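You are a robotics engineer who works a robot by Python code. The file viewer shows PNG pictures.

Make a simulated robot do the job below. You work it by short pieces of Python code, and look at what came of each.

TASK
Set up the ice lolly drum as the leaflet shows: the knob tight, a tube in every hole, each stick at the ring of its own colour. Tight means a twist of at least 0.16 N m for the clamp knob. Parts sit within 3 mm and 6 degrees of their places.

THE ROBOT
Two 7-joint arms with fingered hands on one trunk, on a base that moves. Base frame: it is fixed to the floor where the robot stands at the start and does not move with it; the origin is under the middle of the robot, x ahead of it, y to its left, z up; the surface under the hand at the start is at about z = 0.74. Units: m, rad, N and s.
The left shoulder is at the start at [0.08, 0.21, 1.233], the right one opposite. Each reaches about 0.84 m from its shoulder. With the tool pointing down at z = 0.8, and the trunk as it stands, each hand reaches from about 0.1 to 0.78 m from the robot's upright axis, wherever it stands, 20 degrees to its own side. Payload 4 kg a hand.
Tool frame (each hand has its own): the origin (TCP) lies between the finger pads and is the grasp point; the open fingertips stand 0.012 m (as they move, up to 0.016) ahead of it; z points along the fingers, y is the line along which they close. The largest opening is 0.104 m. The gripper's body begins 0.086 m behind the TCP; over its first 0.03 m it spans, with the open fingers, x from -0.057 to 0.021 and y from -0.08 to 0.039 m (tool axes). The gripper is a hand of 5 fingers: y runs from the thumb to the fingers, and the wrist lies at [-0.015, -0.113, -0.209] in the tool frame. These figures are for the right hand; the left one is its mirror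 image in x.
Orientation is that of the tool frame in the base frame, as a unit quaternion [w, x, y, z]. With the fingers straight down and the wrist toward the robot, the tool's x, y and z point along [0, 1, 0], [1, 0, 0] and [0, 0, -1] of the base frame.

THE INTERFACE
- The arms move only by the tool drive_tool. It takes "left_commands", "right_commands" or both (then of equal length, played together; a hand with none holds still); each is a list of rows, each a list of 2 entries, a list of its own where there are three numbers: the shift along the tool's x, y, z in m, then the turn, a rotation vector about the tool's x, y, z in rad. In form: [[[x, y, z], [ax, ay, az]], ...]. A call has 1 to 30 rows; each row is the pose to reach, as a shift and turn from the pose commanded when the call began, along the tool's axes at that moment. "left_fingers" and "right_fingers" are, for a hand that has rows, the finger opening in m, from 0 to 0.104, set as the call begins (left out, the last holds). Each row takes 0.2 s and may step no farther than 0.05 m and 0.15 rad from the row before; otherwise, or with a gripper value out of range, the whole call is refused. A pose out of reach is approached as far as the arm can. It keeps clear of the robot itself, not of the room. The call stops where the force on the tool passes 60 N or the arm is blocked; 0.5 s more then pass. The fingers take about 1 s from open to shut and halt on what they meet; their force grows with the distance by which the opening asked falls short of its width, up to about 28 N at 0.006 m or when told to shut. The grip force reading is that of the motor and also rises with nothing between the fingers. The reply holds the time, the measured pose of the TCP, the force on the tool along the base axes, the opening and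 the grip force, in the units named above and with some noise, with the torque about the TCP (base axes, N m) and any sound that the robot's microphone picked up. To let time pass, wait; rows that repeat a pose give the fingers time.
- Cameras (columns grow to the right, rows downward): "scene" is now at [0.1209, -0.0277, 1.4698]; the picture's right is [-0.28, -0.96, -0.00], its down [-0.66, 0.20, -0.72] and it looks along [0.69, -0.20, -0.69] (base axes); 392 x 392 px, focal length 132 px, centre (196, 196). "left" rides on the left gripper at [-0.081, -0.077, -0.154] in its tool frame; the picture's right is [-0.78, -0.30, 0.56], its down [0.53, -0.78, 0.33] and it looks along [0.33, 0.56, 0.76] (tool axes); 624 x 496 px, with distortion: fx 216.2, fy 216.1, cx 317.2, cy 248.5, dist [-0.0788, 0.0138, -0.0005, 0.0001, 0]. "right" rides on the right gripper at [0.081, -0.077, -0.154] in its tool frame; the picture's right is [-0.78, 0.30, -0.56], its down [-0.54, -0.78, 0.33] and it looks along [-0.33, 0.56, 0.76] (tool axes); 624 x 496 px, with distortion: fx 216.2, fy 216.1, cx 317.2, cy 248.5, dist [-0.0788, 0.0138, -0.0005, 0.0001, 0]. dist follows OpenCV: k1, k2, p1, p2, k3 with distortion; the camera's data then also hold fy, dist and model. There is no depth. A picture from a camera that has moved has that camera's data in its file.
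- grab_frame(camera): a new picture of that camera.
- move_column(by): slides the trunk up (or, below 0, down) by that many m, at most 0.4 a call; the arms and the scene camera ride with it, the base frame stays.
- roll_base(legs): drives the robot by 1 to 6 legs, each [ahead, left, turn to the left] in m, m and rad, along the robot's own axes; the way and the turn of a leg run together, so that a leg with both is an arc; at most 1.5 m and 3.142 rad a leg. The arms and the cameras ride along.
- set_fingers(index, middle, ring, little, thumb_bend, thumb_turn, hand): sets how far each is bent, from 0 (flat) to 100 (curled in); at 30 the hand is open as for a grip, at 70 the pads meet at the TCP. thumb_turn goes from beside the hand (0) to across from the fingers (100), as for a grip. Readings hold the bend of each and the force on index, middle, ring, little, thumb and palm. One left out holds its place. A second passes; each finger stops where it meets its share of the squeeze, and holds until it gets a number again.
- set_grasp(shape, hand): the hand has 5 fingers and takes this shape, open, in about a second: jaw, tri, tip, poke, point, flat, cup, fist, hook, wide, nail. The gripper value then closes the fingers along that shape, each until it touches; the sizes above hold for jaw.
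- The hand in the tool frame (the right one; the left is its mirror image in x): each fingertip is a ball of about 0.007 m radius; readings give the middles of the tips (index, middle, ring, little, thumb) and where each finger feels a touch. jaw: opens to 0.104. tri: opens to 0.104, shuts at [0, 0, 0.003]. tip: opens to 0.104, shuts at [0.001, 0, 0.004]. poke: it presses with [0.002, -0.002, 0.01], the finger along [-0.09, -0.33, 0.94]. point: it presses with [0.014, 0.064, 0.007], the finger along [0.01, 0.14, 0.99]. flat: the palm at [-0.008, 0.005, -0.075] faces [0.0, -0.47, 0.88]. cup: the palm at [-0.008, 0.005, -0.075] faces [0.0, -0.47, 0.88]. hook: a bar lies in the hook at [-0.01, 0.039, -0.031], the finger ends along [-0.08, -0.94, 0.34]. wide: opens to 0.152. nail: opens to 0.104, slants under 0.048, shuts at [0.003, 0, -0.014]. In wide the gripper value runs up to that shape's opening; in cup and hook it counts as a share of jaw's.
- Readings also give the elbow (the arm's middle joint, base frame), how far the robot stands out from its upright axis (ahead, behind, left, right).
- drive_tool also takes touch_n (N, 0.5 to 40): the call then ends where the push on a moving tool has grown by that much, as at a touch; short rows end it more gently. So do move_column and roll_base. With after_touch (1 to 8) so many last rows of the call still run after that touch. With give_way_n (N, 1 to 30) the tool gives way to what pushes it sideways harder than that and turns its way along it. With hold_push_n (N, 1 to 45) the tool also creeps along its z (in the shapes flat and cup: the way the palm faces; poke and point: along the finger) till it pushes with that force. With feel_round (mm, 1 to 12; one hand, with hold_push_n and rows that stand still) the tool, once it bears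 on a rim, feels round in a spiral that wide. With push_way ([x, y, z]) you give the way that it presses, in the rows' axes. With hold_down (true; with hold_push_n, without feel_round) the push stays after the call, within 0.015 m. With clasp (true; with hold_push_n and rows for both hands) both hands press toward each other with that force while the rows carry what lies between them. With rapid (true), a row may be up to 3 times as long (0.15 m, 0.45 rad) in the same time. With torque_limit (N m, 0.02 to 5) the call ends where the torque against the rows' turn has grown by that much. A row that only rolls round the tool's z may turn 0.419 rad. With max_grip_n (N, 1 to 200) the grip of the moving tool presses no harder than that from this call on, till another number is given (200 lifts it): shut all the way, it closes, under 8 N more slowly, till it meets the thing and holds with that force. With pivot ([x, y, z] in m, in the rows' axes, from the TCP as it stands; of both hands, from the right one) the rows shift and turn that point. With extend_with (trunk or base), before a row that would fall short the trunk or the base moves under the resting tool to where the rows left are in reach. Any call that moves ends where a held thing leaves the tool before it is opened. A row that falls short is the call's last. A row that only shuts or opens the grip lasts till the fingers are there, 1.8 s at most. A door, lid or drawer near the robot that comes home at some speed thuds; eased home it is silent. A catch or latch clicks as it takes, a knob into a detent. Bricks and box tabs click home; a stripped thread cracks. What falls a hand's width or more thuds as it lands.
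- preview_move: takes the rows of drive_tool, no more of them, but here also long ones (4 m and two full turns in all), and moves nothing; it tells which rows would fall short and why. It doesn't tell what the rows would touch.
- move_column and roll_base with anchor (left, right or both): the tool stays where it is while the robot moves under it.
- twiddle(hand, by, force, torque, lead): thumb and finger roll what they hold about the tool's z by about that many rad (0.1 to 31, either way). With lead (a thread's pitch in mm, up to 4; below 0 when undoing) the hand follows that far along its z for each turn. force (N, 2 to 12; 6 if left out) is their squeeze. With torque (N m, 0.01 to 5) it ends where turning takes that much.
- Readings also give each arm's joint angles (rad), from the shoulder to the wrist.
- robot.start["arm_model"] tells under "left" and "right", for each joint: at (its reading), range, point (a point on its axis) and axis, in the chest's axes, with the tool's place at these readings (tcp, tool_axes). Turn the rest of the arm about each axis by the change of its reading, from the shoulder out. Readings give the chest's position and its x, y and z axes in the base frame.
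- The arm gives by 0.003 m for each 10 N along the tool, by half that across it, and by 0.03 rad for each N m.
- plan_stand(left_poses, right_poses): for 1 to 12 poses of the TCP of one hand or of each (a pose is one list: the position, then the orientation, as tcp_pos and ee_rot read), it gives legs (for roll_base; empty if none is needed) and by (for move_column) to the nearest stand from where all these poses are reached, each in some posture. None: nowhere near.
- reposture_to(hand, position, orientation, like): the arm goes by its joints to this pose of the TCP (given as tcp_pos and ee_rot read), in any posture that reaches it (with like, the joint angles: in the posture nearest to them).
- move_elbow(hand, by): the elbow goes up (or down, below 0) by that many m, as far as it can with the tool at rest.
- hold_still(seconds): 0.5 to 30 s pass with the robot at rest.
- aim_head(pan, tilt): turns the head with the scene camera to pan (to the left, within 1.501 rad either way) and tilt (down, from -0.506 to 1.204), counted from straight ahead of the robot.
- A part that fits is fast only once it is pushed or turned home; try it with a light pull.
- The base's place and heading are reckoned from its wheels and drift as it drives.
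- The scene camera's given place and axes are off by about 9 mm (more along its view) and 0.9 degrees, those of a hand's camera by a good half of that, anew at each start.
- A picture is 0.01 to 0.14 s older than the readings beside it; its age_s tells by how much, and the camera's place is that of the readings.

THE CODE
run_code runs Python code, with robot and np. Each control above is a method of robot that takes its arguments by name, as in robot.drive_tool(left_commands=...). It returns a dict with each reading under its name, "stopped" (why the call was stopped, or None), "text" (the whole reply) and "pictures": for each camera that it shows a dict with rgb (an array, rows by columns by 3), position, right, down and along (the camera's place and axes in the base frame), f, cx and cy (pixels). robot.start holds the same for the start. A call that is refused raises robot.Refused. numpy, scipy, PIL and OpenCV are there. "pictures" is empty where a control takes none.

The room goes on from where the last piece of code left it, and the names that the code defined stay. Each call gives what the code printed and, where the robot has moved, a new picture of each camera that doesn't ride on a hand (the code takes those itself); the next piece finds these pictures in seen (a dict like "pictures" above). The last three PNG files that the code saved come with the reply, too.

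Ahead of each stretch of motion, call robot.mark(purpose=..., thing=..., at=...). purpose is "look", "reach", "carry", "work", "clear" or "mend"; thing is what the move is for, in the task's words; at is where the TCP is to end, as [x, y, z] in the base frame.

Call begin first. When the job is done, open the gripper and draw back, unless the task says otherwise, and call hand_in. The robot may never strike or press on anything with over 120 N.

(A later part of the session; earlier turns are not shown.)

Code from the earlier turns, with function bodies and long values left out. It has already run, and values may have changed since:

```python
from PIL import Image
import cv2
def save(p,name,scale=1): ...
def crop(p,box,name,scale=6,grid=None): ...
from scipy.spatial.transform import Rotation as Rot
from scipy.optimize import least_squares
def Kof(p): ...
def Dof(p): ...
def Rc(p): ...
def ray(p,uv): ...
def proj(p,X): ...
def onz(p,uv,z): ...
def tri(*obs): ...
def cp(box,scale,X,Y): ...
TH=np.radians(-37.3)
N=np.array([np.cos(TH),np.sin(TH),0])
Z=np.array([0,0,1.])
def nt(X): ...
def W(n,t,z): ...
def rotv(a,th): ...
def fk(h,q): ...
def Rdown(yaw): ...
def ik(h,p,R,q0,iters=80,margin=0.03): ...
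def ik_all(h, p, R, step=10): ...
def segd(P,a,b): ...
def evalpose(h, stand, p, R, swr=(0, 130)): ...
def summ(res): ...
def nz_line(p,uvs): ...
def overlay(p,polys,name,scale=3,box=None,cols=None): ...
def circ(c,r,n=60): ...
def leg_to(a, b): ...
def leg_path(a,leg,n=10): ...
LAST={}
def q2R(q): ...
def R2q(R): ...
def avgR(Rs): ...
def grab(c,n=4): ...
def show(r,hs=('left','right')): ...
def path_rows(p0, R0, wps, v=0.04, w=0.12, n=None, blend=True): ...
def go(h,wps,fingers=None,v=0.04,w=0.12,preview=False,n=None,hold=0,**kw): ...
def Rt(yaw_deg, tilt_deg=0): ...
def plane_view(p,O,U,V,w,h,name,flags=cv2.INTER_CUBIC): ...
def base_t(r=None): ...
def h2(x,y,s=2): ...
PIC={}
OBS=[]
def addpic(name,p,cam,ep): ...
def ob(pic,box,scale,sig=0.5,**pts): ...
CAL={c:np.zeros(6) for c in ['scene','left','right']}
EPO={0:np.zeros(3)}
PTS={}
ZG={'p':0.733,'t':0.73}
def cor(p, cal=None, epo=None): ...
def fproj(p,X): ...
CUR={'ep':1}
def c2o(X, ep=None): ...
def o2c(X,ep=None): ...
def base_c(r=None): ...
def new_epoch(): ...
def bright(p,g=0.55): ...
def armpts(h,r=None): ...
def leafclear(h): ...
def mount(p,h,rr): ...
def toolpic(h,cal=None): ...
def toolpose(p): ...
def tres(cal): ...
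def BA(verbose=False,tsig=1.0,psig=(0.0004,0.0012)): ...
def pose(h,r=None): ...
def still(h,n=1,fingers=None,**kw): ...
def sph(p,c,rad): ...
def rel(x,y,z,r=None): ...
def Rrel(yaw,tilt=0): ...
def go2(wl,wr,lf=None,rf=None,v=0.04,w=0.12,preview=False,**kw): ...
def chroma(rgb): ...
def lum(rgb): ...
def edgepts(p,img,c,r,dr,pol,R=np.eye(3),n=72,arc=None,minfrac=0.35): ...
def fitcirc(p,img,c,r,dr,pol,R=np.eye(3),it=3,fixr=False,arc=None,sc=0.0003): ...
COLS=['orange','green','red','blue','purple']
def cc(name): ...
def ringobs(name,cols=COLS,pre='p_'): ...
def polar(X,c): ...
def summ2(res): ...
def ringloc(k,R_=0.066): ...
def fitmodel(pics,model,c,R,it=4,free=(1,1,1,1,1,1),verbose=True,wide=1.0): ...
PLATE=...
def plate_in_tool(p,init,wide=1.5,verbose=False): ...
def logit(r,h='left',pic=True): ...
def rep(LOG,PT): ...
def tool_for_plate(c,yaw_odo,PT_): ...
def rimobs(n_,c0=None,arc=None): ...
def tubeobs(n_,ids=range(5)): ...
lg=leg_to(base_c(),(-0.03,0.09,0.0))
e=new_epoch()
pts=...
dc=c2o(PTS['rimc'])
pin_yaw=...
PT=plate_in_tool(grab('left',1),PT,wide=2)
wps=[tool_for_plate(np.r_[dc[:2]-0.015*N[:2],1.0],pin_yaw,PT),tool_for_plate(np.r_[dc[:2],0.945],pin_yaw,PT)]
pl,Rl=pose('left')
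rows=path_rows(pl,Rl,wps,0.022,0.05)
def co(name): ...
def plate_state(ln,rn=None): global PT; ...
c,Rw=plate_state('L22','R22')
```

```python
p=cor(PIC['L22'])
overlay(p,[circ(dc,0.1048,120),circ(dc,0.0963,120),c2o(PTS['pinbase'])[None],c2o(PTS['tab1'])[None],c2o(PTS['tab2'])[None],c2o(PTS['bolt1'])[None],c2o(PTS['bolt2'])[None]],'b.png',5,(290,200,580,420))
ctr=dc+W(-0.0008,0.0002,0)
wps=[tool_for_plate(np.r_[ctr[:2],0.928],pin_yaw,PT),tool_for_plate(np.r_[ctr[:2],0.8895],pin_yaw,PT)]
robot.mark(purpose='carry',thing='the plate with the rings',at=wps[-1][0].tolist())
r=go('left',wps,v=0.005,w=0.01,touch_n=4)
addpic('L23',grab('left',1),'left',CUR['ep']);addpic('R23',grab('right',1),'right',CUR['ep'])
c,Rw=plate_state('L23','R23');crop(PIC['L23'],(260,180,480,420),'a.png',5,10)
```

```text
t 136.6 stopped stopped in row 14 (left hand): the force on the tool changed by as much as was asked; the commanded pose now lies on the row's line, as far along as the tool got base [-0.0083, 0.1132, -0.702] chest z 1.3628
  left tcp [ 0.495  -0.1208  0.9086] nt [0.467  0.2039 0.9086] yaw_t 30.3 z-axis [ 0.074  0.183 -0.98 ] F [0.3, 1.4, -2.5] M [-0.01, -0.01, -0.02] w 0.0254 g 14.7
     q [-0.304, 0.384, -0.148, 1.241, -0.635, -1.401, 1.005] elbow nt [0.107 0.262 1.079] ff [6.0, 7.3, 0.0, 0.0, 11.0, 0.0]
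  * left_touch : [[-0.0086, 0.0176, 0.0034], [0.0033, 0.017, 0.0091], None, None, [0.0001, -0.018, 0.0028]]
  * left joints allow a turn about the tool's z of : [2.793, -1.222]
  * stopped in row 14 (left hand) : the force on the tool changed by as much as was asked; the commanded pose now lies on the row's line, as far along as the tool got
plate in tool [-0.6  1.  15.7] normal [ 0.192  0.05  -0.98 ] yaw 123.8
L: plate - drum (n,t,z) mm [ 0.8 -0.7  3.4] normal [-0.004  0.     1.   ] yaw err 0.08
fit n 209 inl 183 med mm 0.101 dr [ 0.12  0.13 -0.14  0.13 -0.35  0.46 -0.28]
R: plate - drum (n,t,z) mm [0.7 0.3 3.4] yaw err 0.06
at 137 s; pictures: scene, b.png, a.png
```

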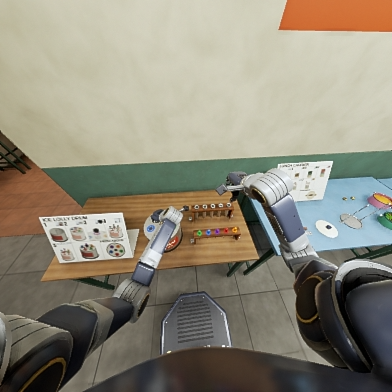

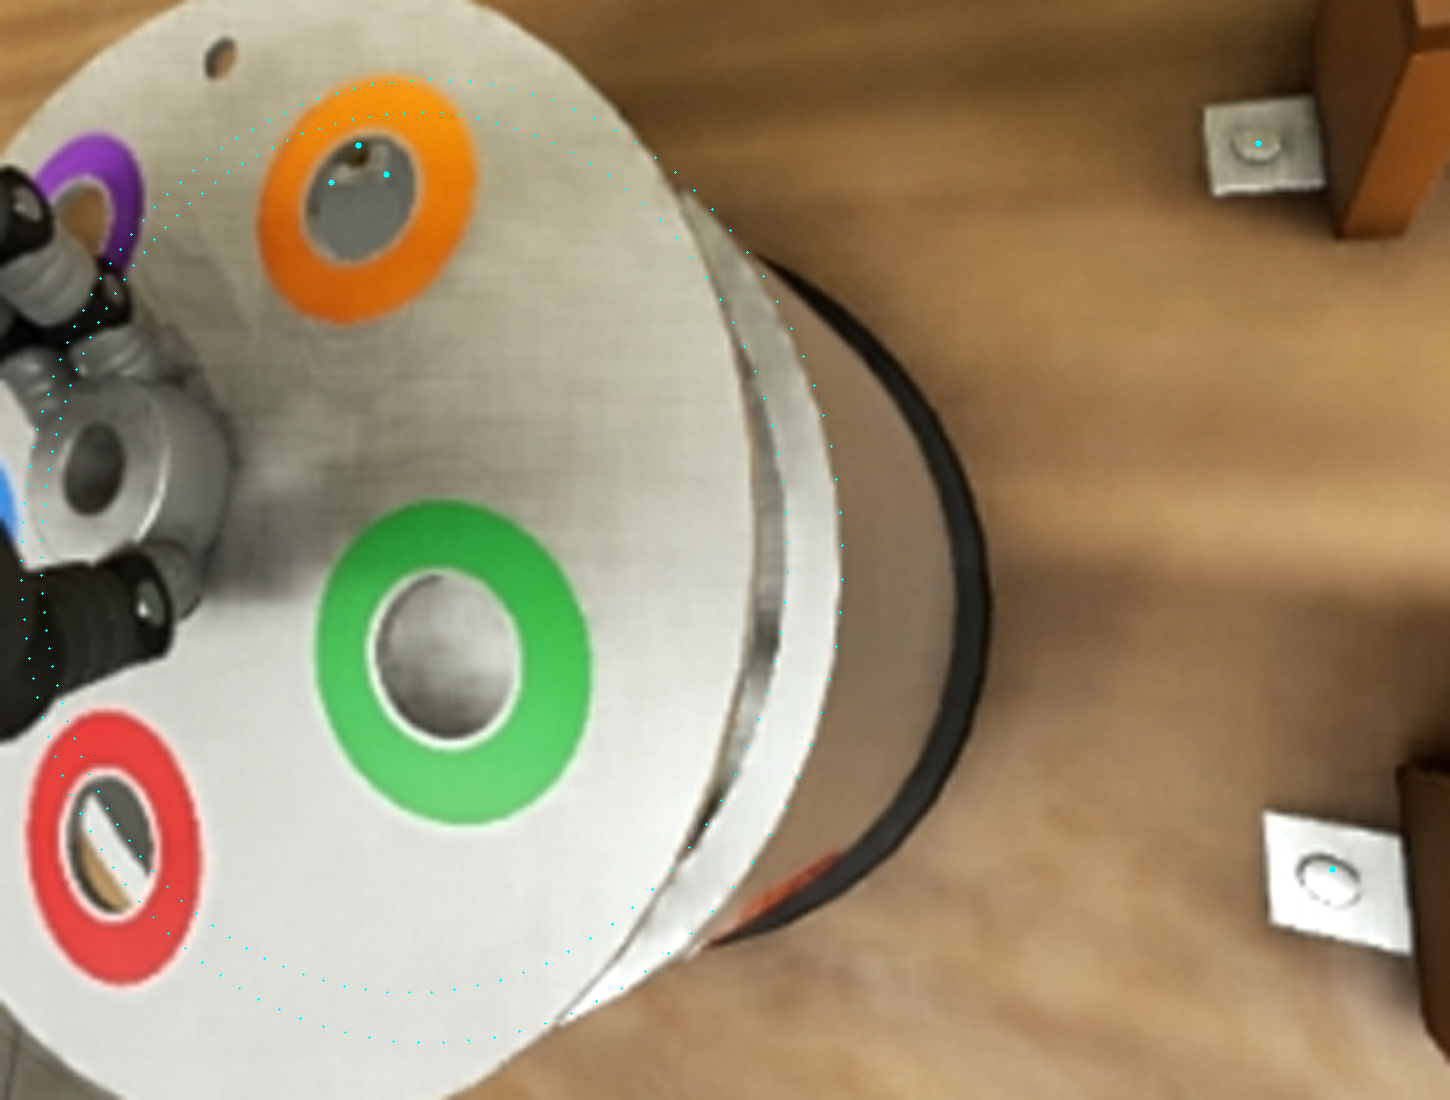

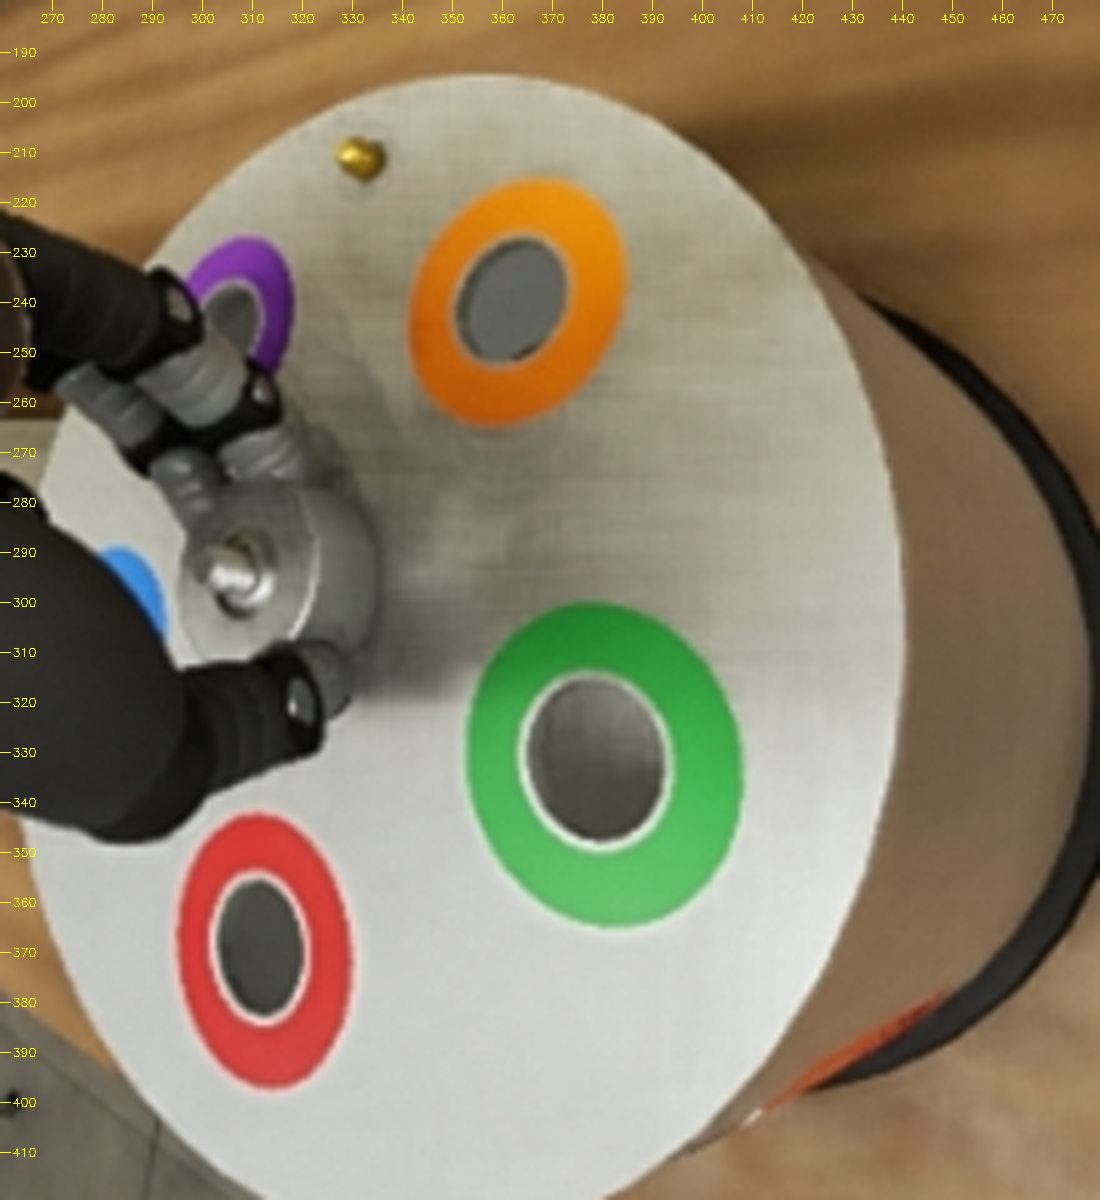

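```python
p0,R0l=pose('left')
robot.mark(purpose='clear',thing='the plate with the rings',at=rel(0.46,0.2,1.08).tolist())
wps=[(p0+[0,0,0.05],R0l),(rel(0.46,0.2,1.08),Rrel(0,0))]
rows=[[[0,0,0],[0,0,0]]]*2+path_rows(p0,R0l,wps,0.035,0.1)
r=show(robot.drive_tool(left_commands=rows,left_fingers=0.06),('left',))
addpic('L24',grab('left',3),'left',CUR['ep']);addpic('R24',grab('right',3),'right',CUR['ep'])
c,Rw=fitmodel([cor(PIC['L24']),cor(PIC['R24'])],PLATE[:5],c,Rw,wide=1.5);print((nt(c-dc)*1e3).round(1),Rw[:,2],np.degrees(np.arctan2(Rw[1,0],Rw[0,0])-pin_yaw))
save(PIC['L24'],'a.png',2);crop(PIC['R24'],(0,160,150,320),'b.png',7,10)
kf=[nt(o2c(onz(cor(PIC[n_]),u,0.015),PIC[n_]['ep'])) for n_,u in [('L20',h2(533,811)),('L22',h2(528,803))]];print(kf)
```

```text
t 140.5 stopped None base [-0.0083, 0.1132, -0.702] chest z 1.3614
  left tcp [ 0.4718 -0.0291  1.082 ] nt [0.3929 0.2628 1.082 ] yaw_t -3.2 z-axis [ 0.     0.004 -1.   ] F [0.3, 0.3, 0.8] M [0.0, 0.01, 0.02] w 0.0599 g 0.1
     q [-0.01, 0.271, 0.019, 2.079, 0.0, -1.702, -0.014] elbow nt [0.079 0.286 1.066] ff [0.1, 0.0, 0.0, 0.0, 0.0, 0.0]
  * left joints allow a turn about the tool's z of : [3.84, -3.491]
fit n 595 inl 584 med mm 0.139 dr [ 0.03 -0.   -0.23  0.02 -0.13]
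[ 0.2 -0.8  5.5] [ 0.005  -0.0009  1.    ] 0.20834408858135867
[array([-0.2746,  1.5568,  0.015 ]), array([-0.2766,  1.5512,  0.015 ])]
at 141 s; pictures: scene, a.png, b.png
```

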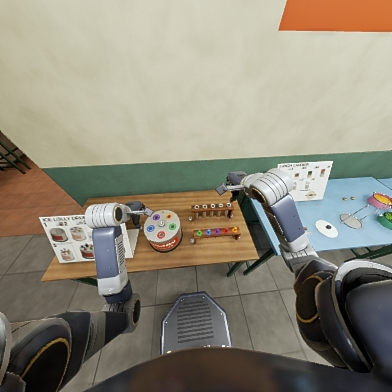

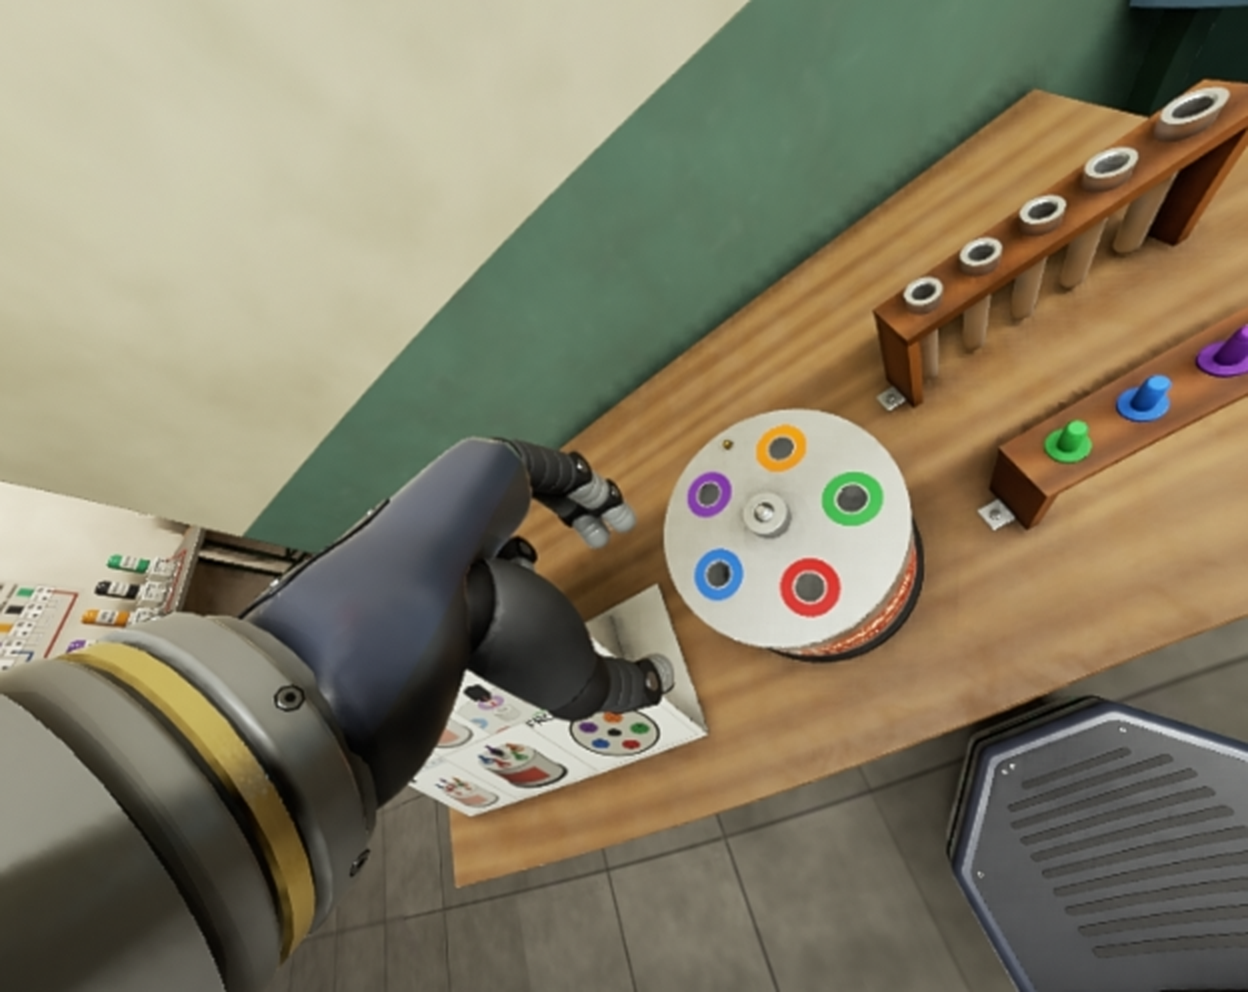

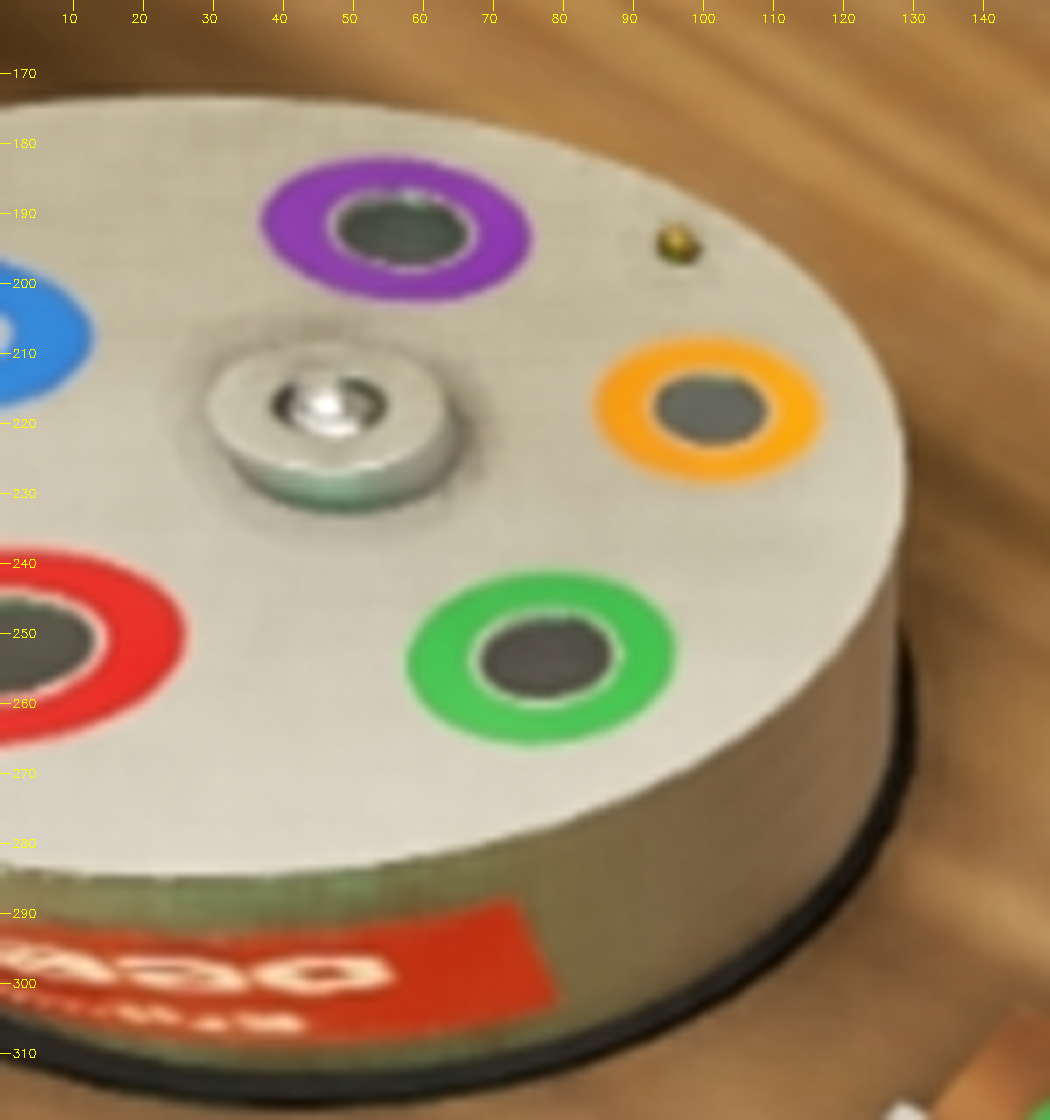

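```python
ZG['q']=0.893
for k in COLS: PTS['q_'+k]=o2c(c+Rw@ringloc(k))
ringobs('L24',COLS,'q_');ringobs('R24',['orange','green','purple'],'q_');ringobs('L23',['orange','green','red'],'q_');tubeobs('L24');tubeobs('R24')
BA()
a=base_c();KS=(-0.19,1.04,np.radians(100));lg=leg_to(a,KS);print(lg)
for q in leg_path(a,lg,6):
    Rb=rotv(Z,q[2])[:2,:2];print(q.round(2),'L',(q[:2]+Rb@[0.46,0.2]).round(2),'R',(q[:2]+Rb@[0.47,-0.19]).round(2),'Relb',(q[:2]+Rb@[0.19,-0.36]).round(2))
```

```text
L24 orange [-0.  0.] 22.4 72 0.24
L24 green [0.2 0.1] 22.4 72 0.08
L24 red [ 0.2 -0.4] 22.2 72 0.08
L24 blue [-0.1 -0.6] 22.4 72 0.1
L24 purple [-0.4 -0.3] 22.2 72 0.13
R24 orange [-0.1  0.3] 22.6 72 0.1
R24 green [-0.1  0.3] 22.5 72 0.1
R24 purple [-0.   0.3] 22.3 72 0.14
L23 orange [-0.9 -1. ] 22.5 72 0.09
L23 green [-0.  -1.3] 22.4 72 0.06
L23 red [-0.  -2.8] 22.1 72 0.12
L24 tube0 [ 0.2 -0.9  0. ] 0.0092 72
L24 tube1 [ 0.3 -0.5  0. ] 0.0091 72
L24 tube2 [ 0.6 -0.6  0. ] 0.0092 69
L24 tube3 [ 0.5 -0.9  0. ] 0.0091 67
L24 tube4 [ 0.5 -1.6  0. ] 0.0091 72
R24 tube0 [ 0.3 -0.1  0. ] 0.0091 72
R24 tube1 [ 0.9 -0.3  0. ] 0.0094 72
R24 tube2 [ 0.8 -0.1  0. ] 0.0089 72
R24 tube3 [ 0.7 -0.5  0. ] 0.0089 72
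R24 tube4 [ 1.  -0.3  0. ] 0.0086 72
scene rot deg [0.31 0.47 0.17] pos mm [ 0.6 -3.8 -2.3] sd [0.11 0.09 0.08] [1.4 1.5 1. ]
left rot deg [ 0.38  0.67 -0.13] pos mm [ 2.  -6.  -7.5] sd [0.07 0.06 0.06] [0.4 0.4 0.6]
right rot deg [-0.03 -0.01 -0.36] pos mm [ 0.4 -0.3 -1.6] sd [0.06 0.07 0.06] [0.5 0.4 0.7]
{0: array([0., 0., 0.]), 1: array([-0.0131, -0.0123,  0.0085]), 2: array([-0.017 , -0.0081,  0.0137]), 3: array([-0.0121, -0.0072,  0.0118]), 4: array([ 0.03  , -0.0302,  0.0489]), 5: array([ 0.0316, -0.0243,  0.0489])} {'p': np.float64(0.7428288918767987), 'q': np.float64(0.892441503691972), 't': np.float64(0.7396798772533576)}
tips [[0.0, 0.1], [-0.6, 0.0], [-0.3, 1.0], [0.6, -2.4], [-0.0, -0.3], [0.8, 1.1], [0.9, -0.2], [-0.1, 0.3], [0.0, 0.1], [-1.5, -3.1], [0.3, -0.1], [0.5, 1.0], [-0.3, 1.2], [-0.3, -0.1], [-0.6, 0.4], [-0.3, 0.4]]
L0 0.36 []; R0 0.29 []; S0 0.30 []; S1 0.43 []; R1 0.44 []; S2 0.26 []; L2 0.45 []; R2 0.52 []; R3 0.38 []; L3 0.42 []; S3 0.21 []; R4 0.15 []; L7 0.32 []; L8 0.67 [('t_flapL', [-1.4, 0.6]), ('t_BL', [-0.2, 1.2])]; R8 0.31 []; S8 0.46 []; L9 0.38 []; R20 0.35 []; L20 0.37 []; S20 0.42 []; R21 0.90 [('tab2', [-1.4, -0.4]), ('srackB', [-2.5, 2.4])]; L21 0.34 []; L24 0.08 []; R24 0.09 []; L23 0.02 []; 
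[0.7196501505245969, 0.8354818091681918, 1.747460852139901]
[0.06 0.24 0.29] L [0.45 0.56] R [0.57 0.19] Relb [ 0.35 -0.05]
[0.11 0.42 0.58] L [0.39 0.83] R [0.61 0.51] Relb [0.47 0.22]
[0.11 0.6  0.87] L [0.25 1.08] R [0.56 0.84] Relb [0.51 0.51]
[0.06 0.77 1.16] L [0.05 1.27] R [0.42 1.13] Relb [0.46 0.8 ]
[-0.05  0.92  1.45] L [-0.19  1.4 ] R [0.2  1.37] Relb [0.33 1.07]
[-0.19  1.04  1.75] L [-0.47  1.46] R [-0.08  1.54] Relb [0.13 1.29]
at 141 s; pictures: none, as the robot has not moved
```

```python
mid=(-0.1,0.3,1.62);legs=[leg_to(a,mid),leg_to(mid,KS)];print(legs)
robot.mark(purpose='mend',thing='the clamp knob',at=c2o(W(-0.275,1.554,0.02)).tolist())
r=show(robot.roll_base(legs=legs));e=new_epoch();print(base_c())
for n_,c_ in [('L25','left'),('R25','right'),('S25','scene')]: addpic(n_,grab(c_,4),c_,e)
save(PIC['R25'],'a.png',2);save(PIC['L25'],'b.png',2);save(PIC['S25'],'c.png',3)
```

```text
[[0.12424171251028644, 0.21853828386495477, 1.6221316001455717], [0.7459097003091797, 0.006831918759861906, 0.12532925199432943]]
t 149.7 stopped None base [0.4933, 0.9515, 1.043] chest z 1.361
  left tcp [0.5547 1.4467 1.0822] nt [-0.4354  1.487   1.0822] yaw_t 96.7 z-axis [-0.005 -0.003 -1.   ] F [1.1, 0.5, 0.2] M [0.01, 0.0, 0.02] w 0.0599 g 0.1
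     q [-0.012, 0.271, 0.019, 2.077, -0.002, -1.702, -0.012] elbow nt [-0.408  1.172  1.068] ff [0.0, 0.1, 0.0, 0.1, 0.1, 0.0]
  right tcp [0.894  1.2645 1.201 ] nt [-0.0551  1.5476  1.201 ] yaw_t 96.8 z-axis [ 0.102  0.176 -0.979] F [0.7, 0.9, -0.4] M [-0.02, 0.01, -0.02] w 0.0477 g 0.0
     q [0.74, 0.799, -0.892, 2.206, 0.405, -1.805, 0.557] elbow nt [0.147 1.32  1.142] ff [0.0, 0.1, 0.0, 0.1, 0.0, 0.0]
  * cut short : leg 1
[-0.1916  1.0491  1.7429]
at 150 s; pictures: scene, a.png, b.png, c.png
```

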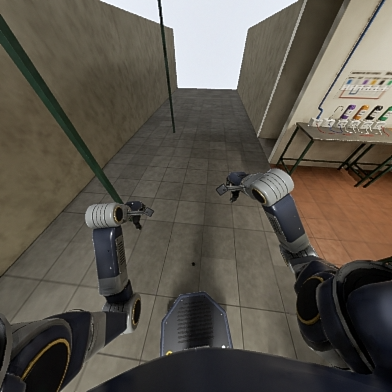

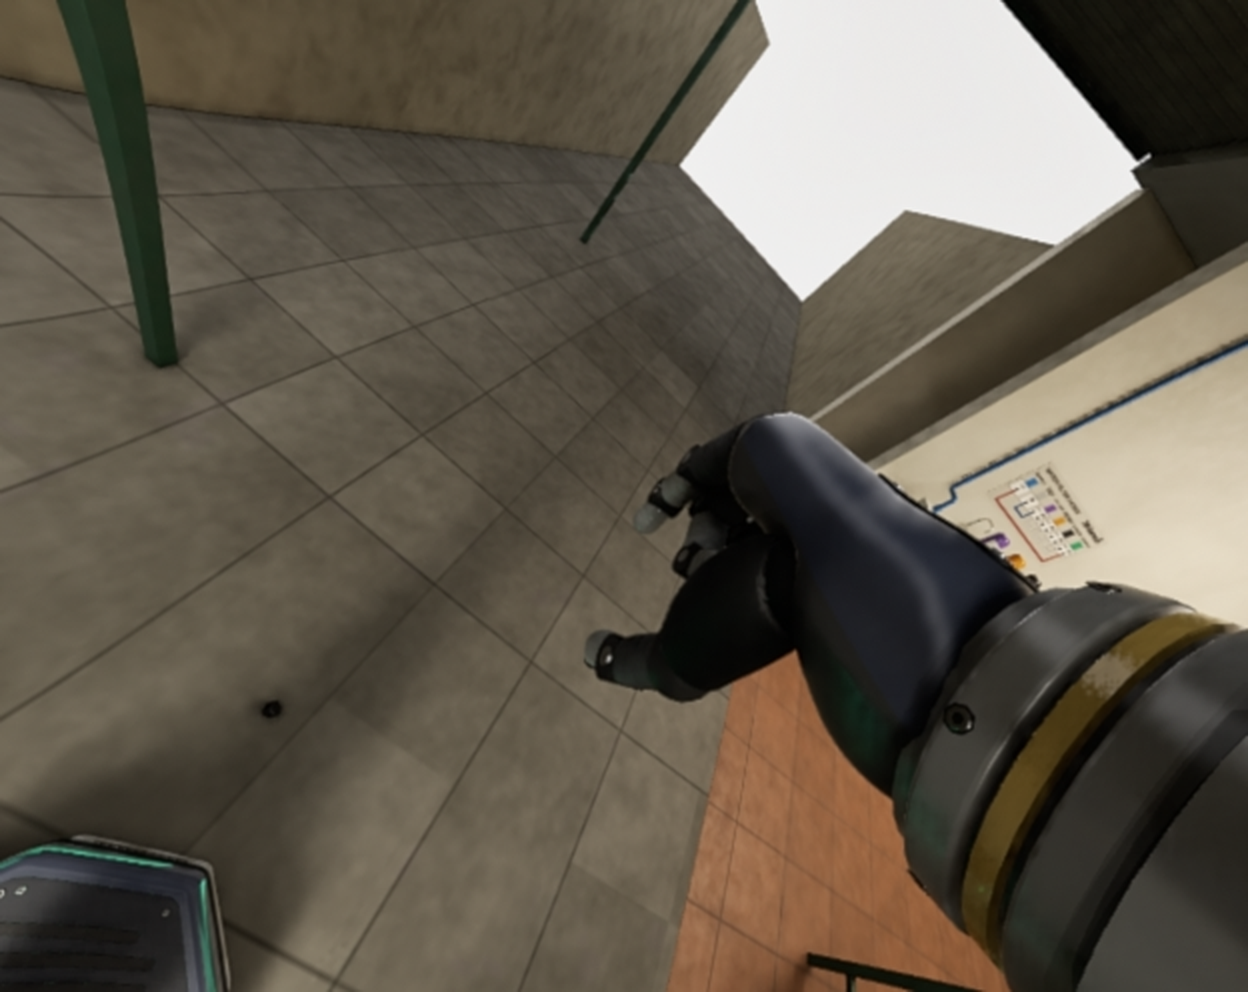

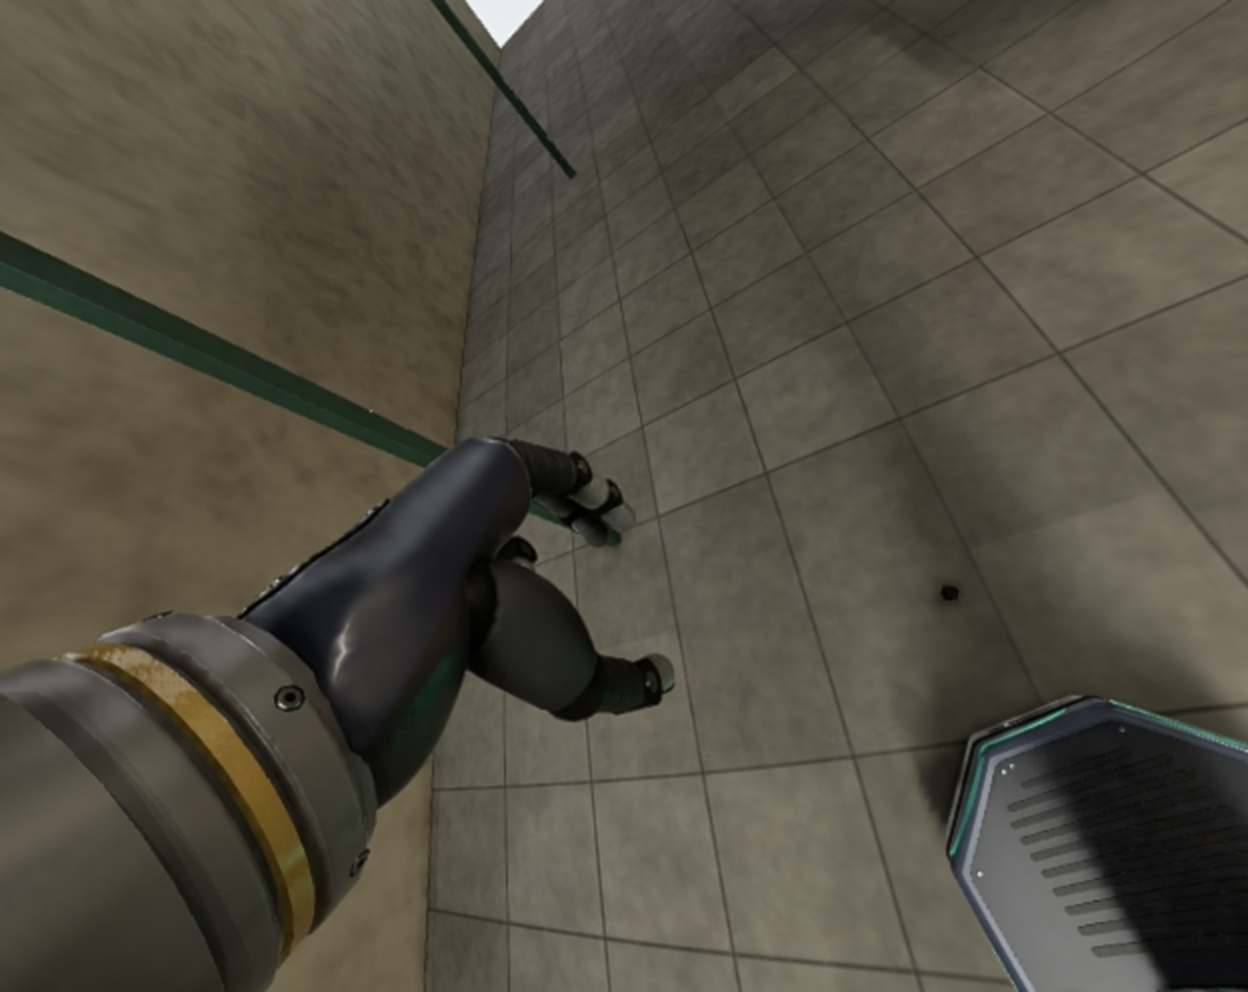

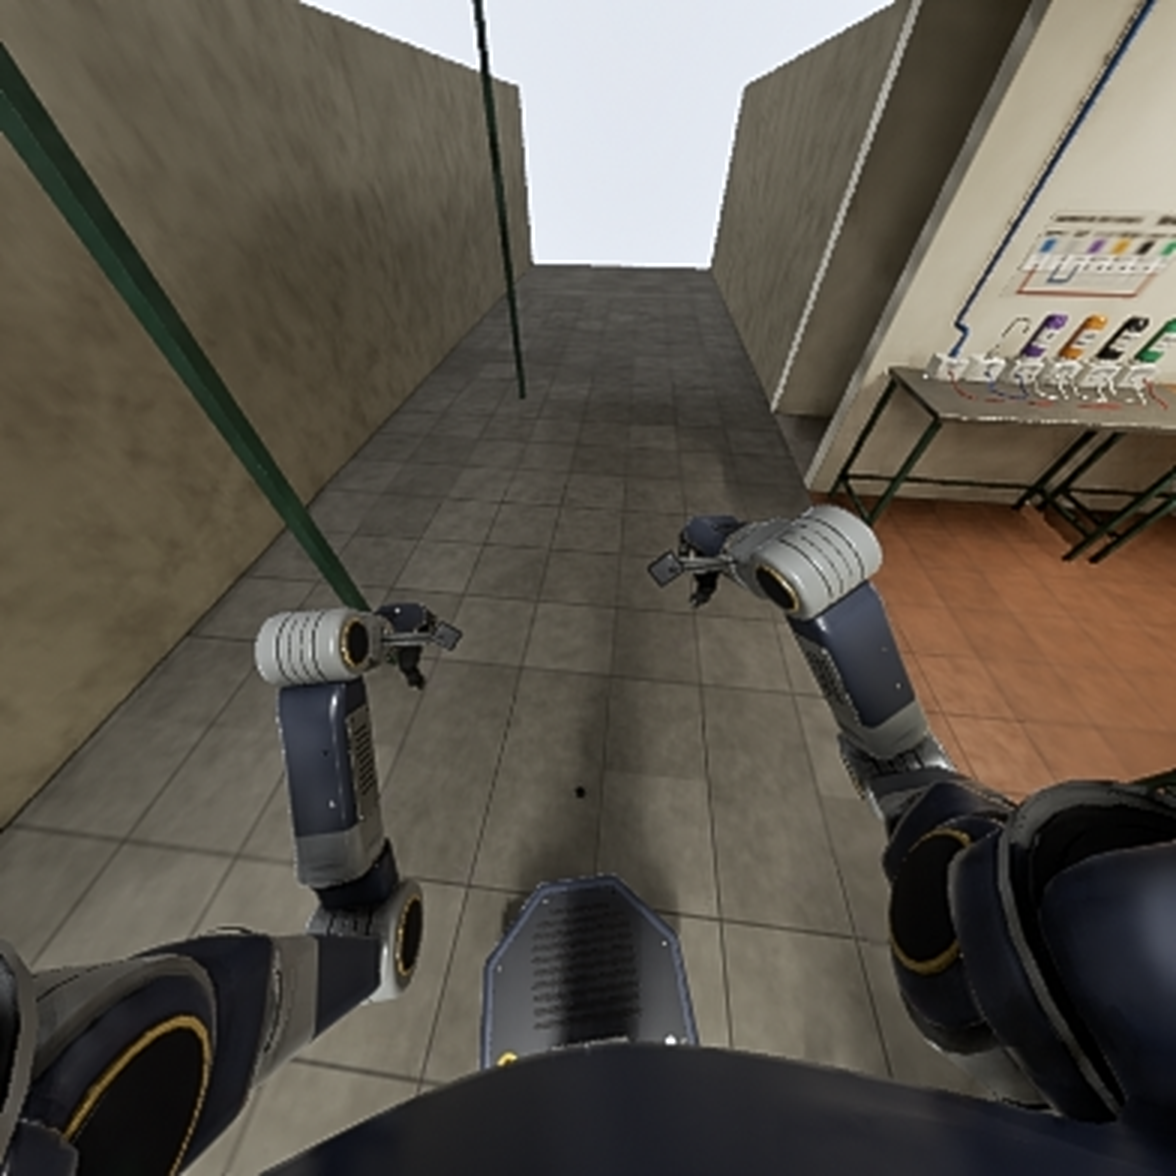

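```python
def torel(X,r=None):
    bx_,by_,h=(r or LAST['r'])['robot x, y, heading'];return (np.array(X)-[bx_,by_,0])@rotv(Z,h)
print([torel(onz(cor(PIC[n_]),u,0.015)) for n_,u in [('L25',h2(949,593)),('R25',h2(272,709)),('S25',h2(580,792,3))]])
robot.mark(purpose='mend',thing='the clamp knob',at=onz(cor(PIC['L25']),h2(949,593),0.015).tolist())
r=show(robot.move_column(by=-0.4),())
if r['stopped'] is None: r=show(robot.move_column(by=-0.29))
for n_,c_ in [('L26','left'),('R26','right')]: addpic(n_,grab(c_,8),c_,CUR['ep'])
kf=onz(cor(PIC['L25']),h2(949,593),0.015)
for n_,f_ in [('L26','a.png'),('R26','b.png')]:
    u=proj(cor(PIC[n_]),kf).astype(int);print(u);crop(bright(PIC[n_],0.45),(max(u[0]-30,0),u[1]-30,u[0]+30,u[1]+30),f_,14,10)
```

```text
[array([ 0.5228, -0.0355,  0.015 ]), array([ 0.5222, -0.0329,  0.015 ]), array([ 0.5226, -0.032 ,  0.015 ])]
t 155.1 stopped None base [0.4933, 0.9515, 1.043] chest z 0.9624
t 159.2 stopped None base [0.4933, 0.9515, 1.043] chest z 0.6735
  left tcp [0.5543 1.4448 0.3921] nt [-0.4346  1.4852  0.3921] yaw_t 96.8 z-axis [-0.004 -0.001 -1.   ] F [-0.6, -0.3, -0.7] M [0.01, -0.03, 0.0] w 0.0599 g 0.0
     q [-0.014, 0.271, 0.021, 2.073, -0.002, -1.698, -0.012] elbow nt [-0.41   1.172  0.379] ff [0.1, 0.0, 0.1, 0.0, 0.1, 0.0]
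  right tcp [0.8926 1.2625 0.5121] nt [-0.055   1.5452  0.5121] yaw_t 96.8 z-axis [ 0.102  0.176 -0.979] F [0.7, 1.0, 0.3] M [-0.02, 0.04, 0.04] w 0.0477 g 0.0
     q [0.74, 0.796, -0.894, 2.203, 0.401, -1.799, 0.555] elbow nt [0.148 1.319 0.454] ff [0.0, 0.0, 0.0, 0.0, 0.0, 0.0]
[484 244]
[144 312]
at 159 s; pictures: scene, a.png, b.png
```

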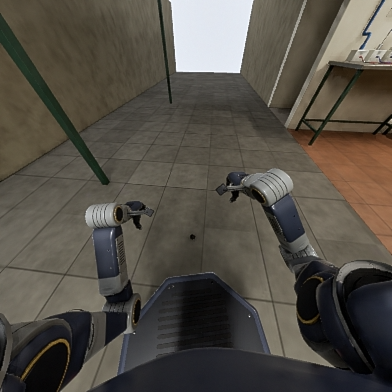

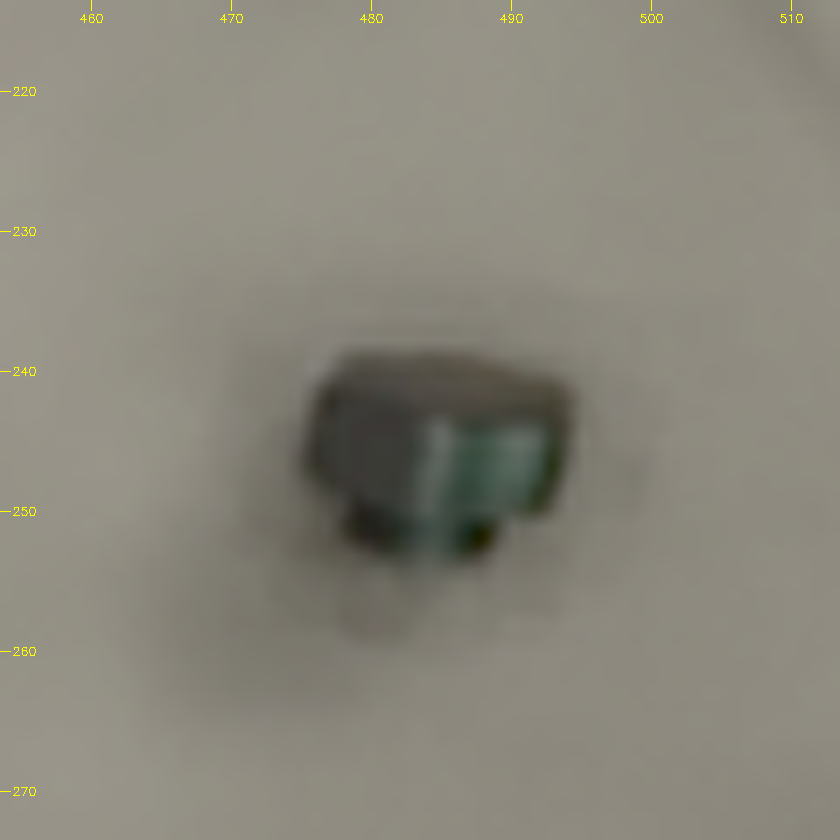

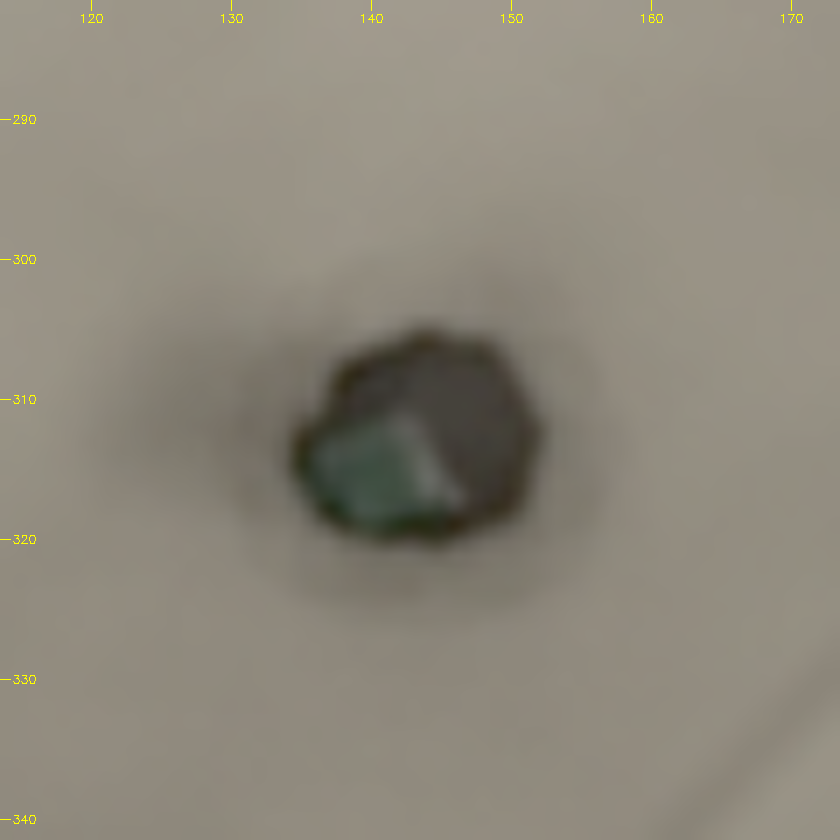

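```python
from scipy.optimize import minimize
from scipy.ndimage import gaussian_filter,binary_fill_holes
def knob_parts(dim):
    Rc_,Rf,h1,rn,h2_=dim   # origin: middle of the head, z toward its top
    a=np.radians(np.arange(0,360,7.5));rr=Rf+(Rc_-Rf)*(0.5+0.5*np.cos(6*a))**1.3
    ring=np.c_[rr*np.cos(a),rr*np.sin(a)];b=np.radians(np.arange(0,360,15));nk=np.c_[rn*np.cos(b),rn*np.sin(b)]
    return (np.c_[ring,np.full(len(a),h1/2)],np.c_[ring,np.full(len(a),-h1/2)]),(np.c_[nk,np.full(len(b),-h1/2)],np.c_[nk,np.full(len(b),-h1/2-h2_)])
def knob_sil(p,box,c,R,dim,S=6):
    x0,y0,x1,y1=box;im=np.zeros(((y1-y0)*S,(x1-x0)*S),np.uint8)
    for A,B in knob_parts(dim):
        ua=(fproj(p,c+A@R.T)-[x0,y0]+0.5)*S-0.5;ub=(fproj(p,c+B@R.T)-[x0,y0]+0.5)*S-0.5
        ua=np.round(ua*16).astype(np.int32);ub=np.round(ub*16).astype(np.int32)
        cv2.fillPoly(im,[ua],255,cv2.LINE_8,4);cv2.fillPoly(im,[ub],255,cv2.LINE_8,4)
        for i in range(len(ua)): cv2.fillConvexPoly(im,np.array([ua[i-1],ua[i],ub[i],ub[i-1]]),255,cv2.LINE_8,4)
    return gaussian_filter(im.reshape(y1-y0,S,x1-x0,S).mean((1,3))/255.,0.6)
def darkmask(p,box):
    x0,y0,x1,y1=box;g=p['rgb'][y0:y1,x0:x1].astype(float).mean(2)
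    bg=np.median(g[g>np.percentile(g,35)]);m=np.clip((0.86*bg-g)/(0.86*bg-0.25*bg),0,1)
    from scipy.ndimage import binary_erosion
    core=binary_erosion(binary_fill_holes(m>0.35),iterations=1);m[core]=1;return m
def fitknob(views,c,R,dim,fitdim=False,floor=True,starts=1):
    def unp(x):
        R2=Rot.from_rotvec(x[3:6]*20).as_matrix()@R;return c+x[:3],R2,(np.array(dim)+x[6:11] if fitdim else dim)
    def f(x):
        c2,R2,d=unp(x);r=[(knob_sil(p,b,c2,R2,d)-m).ravel() for p,b,m in views]
        if fitdim:r.append(x[6:11]/0.003)
        return np.concatenate(r)
    n=11 if fitdim else 6
    def jac(x):
        return np.array([(f(x+e)-f(x-e))/(2*0.0005) for e in np.eye(n)*0.0005]).T
    s=least_squares(f,np.zeros(n),jac,x_scale=0.001,max_nfev=25)
    return (*unp(s.x),s.cost)
def mkview(p,c,hw):
    u=fproj(p,c[None])[0].round().astype(int);b=(u[0]-hw,u[1]-hw,u[0]+hw,u[1]+hw);return p,b,darkmask(p,b)
def showfit(views,c,R,dim,name,sc=14):
    ims=[]
    for p,b,m in views:
        s=max(4,int(480/(b[2]-b[0])));im=cv2.resize(bright(p,0.45)['rgb'][b[1]:b[3],b[0]:b[2]],None,fx=s,fy=s,interpolation=cv2.INTER_CUBIC).copy()
        for (A,B),cols in zip(knob_parts(dim),[((255,0,0),(255,255,0)),((0,255,255),(0,255,0))]):
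            for X,col in zip((A,B),cols): cv2.polylines(im,[((fproj(p,c+X@R.T)-b[:2]+0.5)*s).astype(np.int32)],True,col,1)
        ims.append(cv2.resize(im,(480,480)))
    Image.fromarray(np.concatenate(ims,1)).save(name)
kf=tri((cor(PIC['L26']),(484.5,245)),(cor(PIC['R26']),(143.5,313)))[0];print(torel(kf))
views=[mkview(cor(PIC[n_]),kf,16) for n_ in ['L26','R26']]
KD=[0.0185,0.0158,0.016,0.011,0.011];hd=LAST['r']['robot x, y, heading'][2];res=[]
for az in [-90,-50,-10,40]:
    for roll in [0,30]:
        R=rotv(Z,hd+np.radians(az))@rotv([0,1,0],np.radians(55))@rotv(Z,np.radians(roll))
        res.append(fitknob(views,kf,R,KD));c,R,d,cost=res[-1];ax=R[:,2]@rotv(Z,hd);print(az,roll,torel(c),ax.round(2),round(cost,2))
c,R,d,cost=min(res,key=lambda x:x[3]);c,R,d,cost=fitknob(views,c,R,KD,True);ax=R[:,2]@rotv(Z,hd);print(torel(c),ax,np.degrees(np.arccos(ax[2])),np.degrees(np.arctan2(ax[1],ax[0])),d,cost)
print('lowest',[ (c+X@R.T)[:,2].min().round(4) for AB in knob_parts(d) for X in AB])
showfit(views,c,R,d,'a.png');kc,kR,kd=c,R,d
```

```text
[ 0.5217 -0.0345  0.0175]
-90 0 [ 0.5217 -0.0334  0.0118] [ 0.1  -0.63  0.77] 23.61
-90 30 [ 0.5217 -0.0332  0.011 ] [ 0.06 -0.59  0.81] 24.54
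-50 0 [ 0.522  -0.0333  0.0128] [ 0.31 -0.47  0.83] 24.06
-50 30 [ 0.5222 -0.0333  0.0117] [ 0.24 -0.57  0.79] 23.32
-10 0 [ 0.5219 -0.0333  0.0126] [ 0.29 -0.5   0.82] 23.74
-10 30 [ 0.522  -0.0333  0.012 ] [ 0.27 -0.48  0.83] 23.98
40 0 [ 0.5218 -0.0318  0.0121] [0.25 0.57 0.78] 28.97
40 30 [ 0.5217 -0.0313  0.013 ] [0.22 0.67 0.71] 27.11
[ 0.5225 -0.0339  0.0103] [ 0.1709 -0.5952  0.7852] 38.2600652155653 -73.97810326206624 [0.0182 0.0177 0.0168 0.0121 0.0138] 14.328320126547721
lowest [np.float64(0.0057), np.float64(-0.0075), np.float64(-0.0038), np.float64(-0.0147)]
at 159 s; pictures: a.png
```

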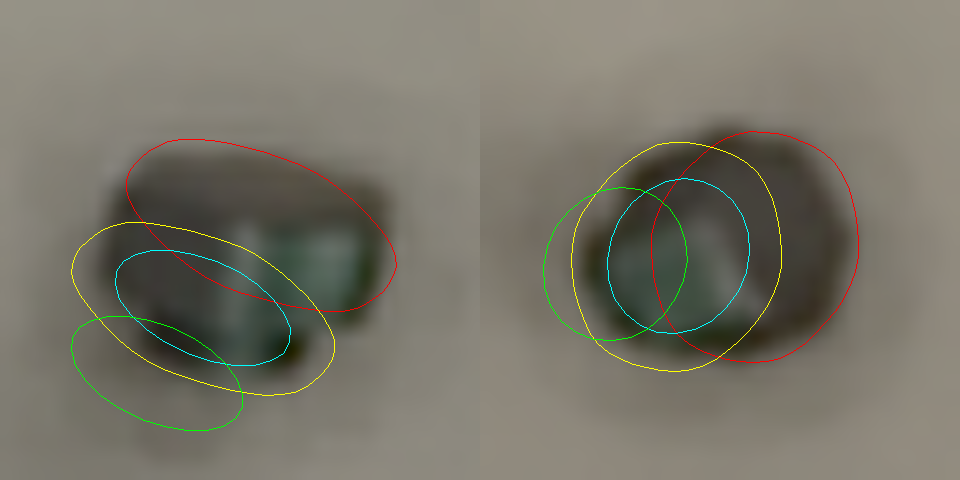

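```python
def darkmask(p,box,hi=0.72,lo=0.32):
    from scipy.ndimage import binary_erosion
    x0,y0,x1,y1=box;g=p['rgb'][y0:y1,x0:x1].astype(float).mean(2)
    bg=np.median(g[g>np.percentile(g,35)]);m=np.clip((hi*bg-g)/((hi-lo)*bg),0,1)
    core=binary_erosion(binary_fill_holes(m>0.3),iterations=1);m[core]=1;return m
views=[mkview(cor(PIC[n_]),kf,16) for n_ in ['L26','R26']]
Image.fromarray(cv2.resize((np.concatenate([v[2] for v in views],1)*255).astype(np.uint8),None,fx=15,fy=15,interpolation=cv2.INTER_NEAREST)).save('b.png')
res=[]
for az in [-70,-35,0]:
    for roll in [0,30]:
        R=rotv(Z,hd+np.radians(az))@rotv([0,1,0],np.radians(50))@rotv(Z,np.radians(roll))
        res.append(fitknob(views,kf,R,KD));c,R,d,cost=res[-1];ax=R[:,2]@rotv(Z,hd);print(az,roll,torel(c),ax.round(2),round(cost,2))
c,R,d,cost=min(res,key=lambda x:x[3]);c,R,d,cost=fitknob(views,c,R,KD,True);ax=R[:,2]@rotv(Z,hd);print(torel(c),ax,np.degrees(np.arccos(ax[2])),np.degrees(np.arctan2(ax[1],ax[0])),d,cost)
print('lowest',[ (c+X@R.T)[:,2].min().round(4) for AB in knob_parts(d) for X in AB])
showfit(views,c,R,d,'a.png');kc,kR,kd=c,R,d
```

```text
-70 0 [ 0.5228 -0.0343  0.0113] [ 0.29 -0.57  0.77] 10.76
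-70 30 [ 0.5224 -0.0342  0.0113] [ 0.2  -0.58  0.79] 11.88
-35 0 [ 0.5229 -0.0348  0.0126] [ 0.36 -0.6   0.72] 11.38
-35 30 [ 0.5228 -0.0346  0.0121] [ 0.37 -0.53  0.77] 11.02
0 0 [ 0.5227 -0.0344  0.012 ] [ 0.34 -0.54  0.77] 10.77
0 30 [ 0.5228 -0.0344  0.0116] [ 0.35 -0.53  0.77] 10.88
[ 0.5229 -0.0343  0.011 ] [ 0.2893 -0.5728  0.7669] 39.923961329040885 -63.201944295473936 [0.0183 0.0165 0.0162 0.011  0.0113] 10.042202059825875
lowest [np.float64(0.0055), np.float64(-0.007), np.float64(-0.0023), np.float64(-0.011)]
at 159 s; pictures: b.png, a.png
```

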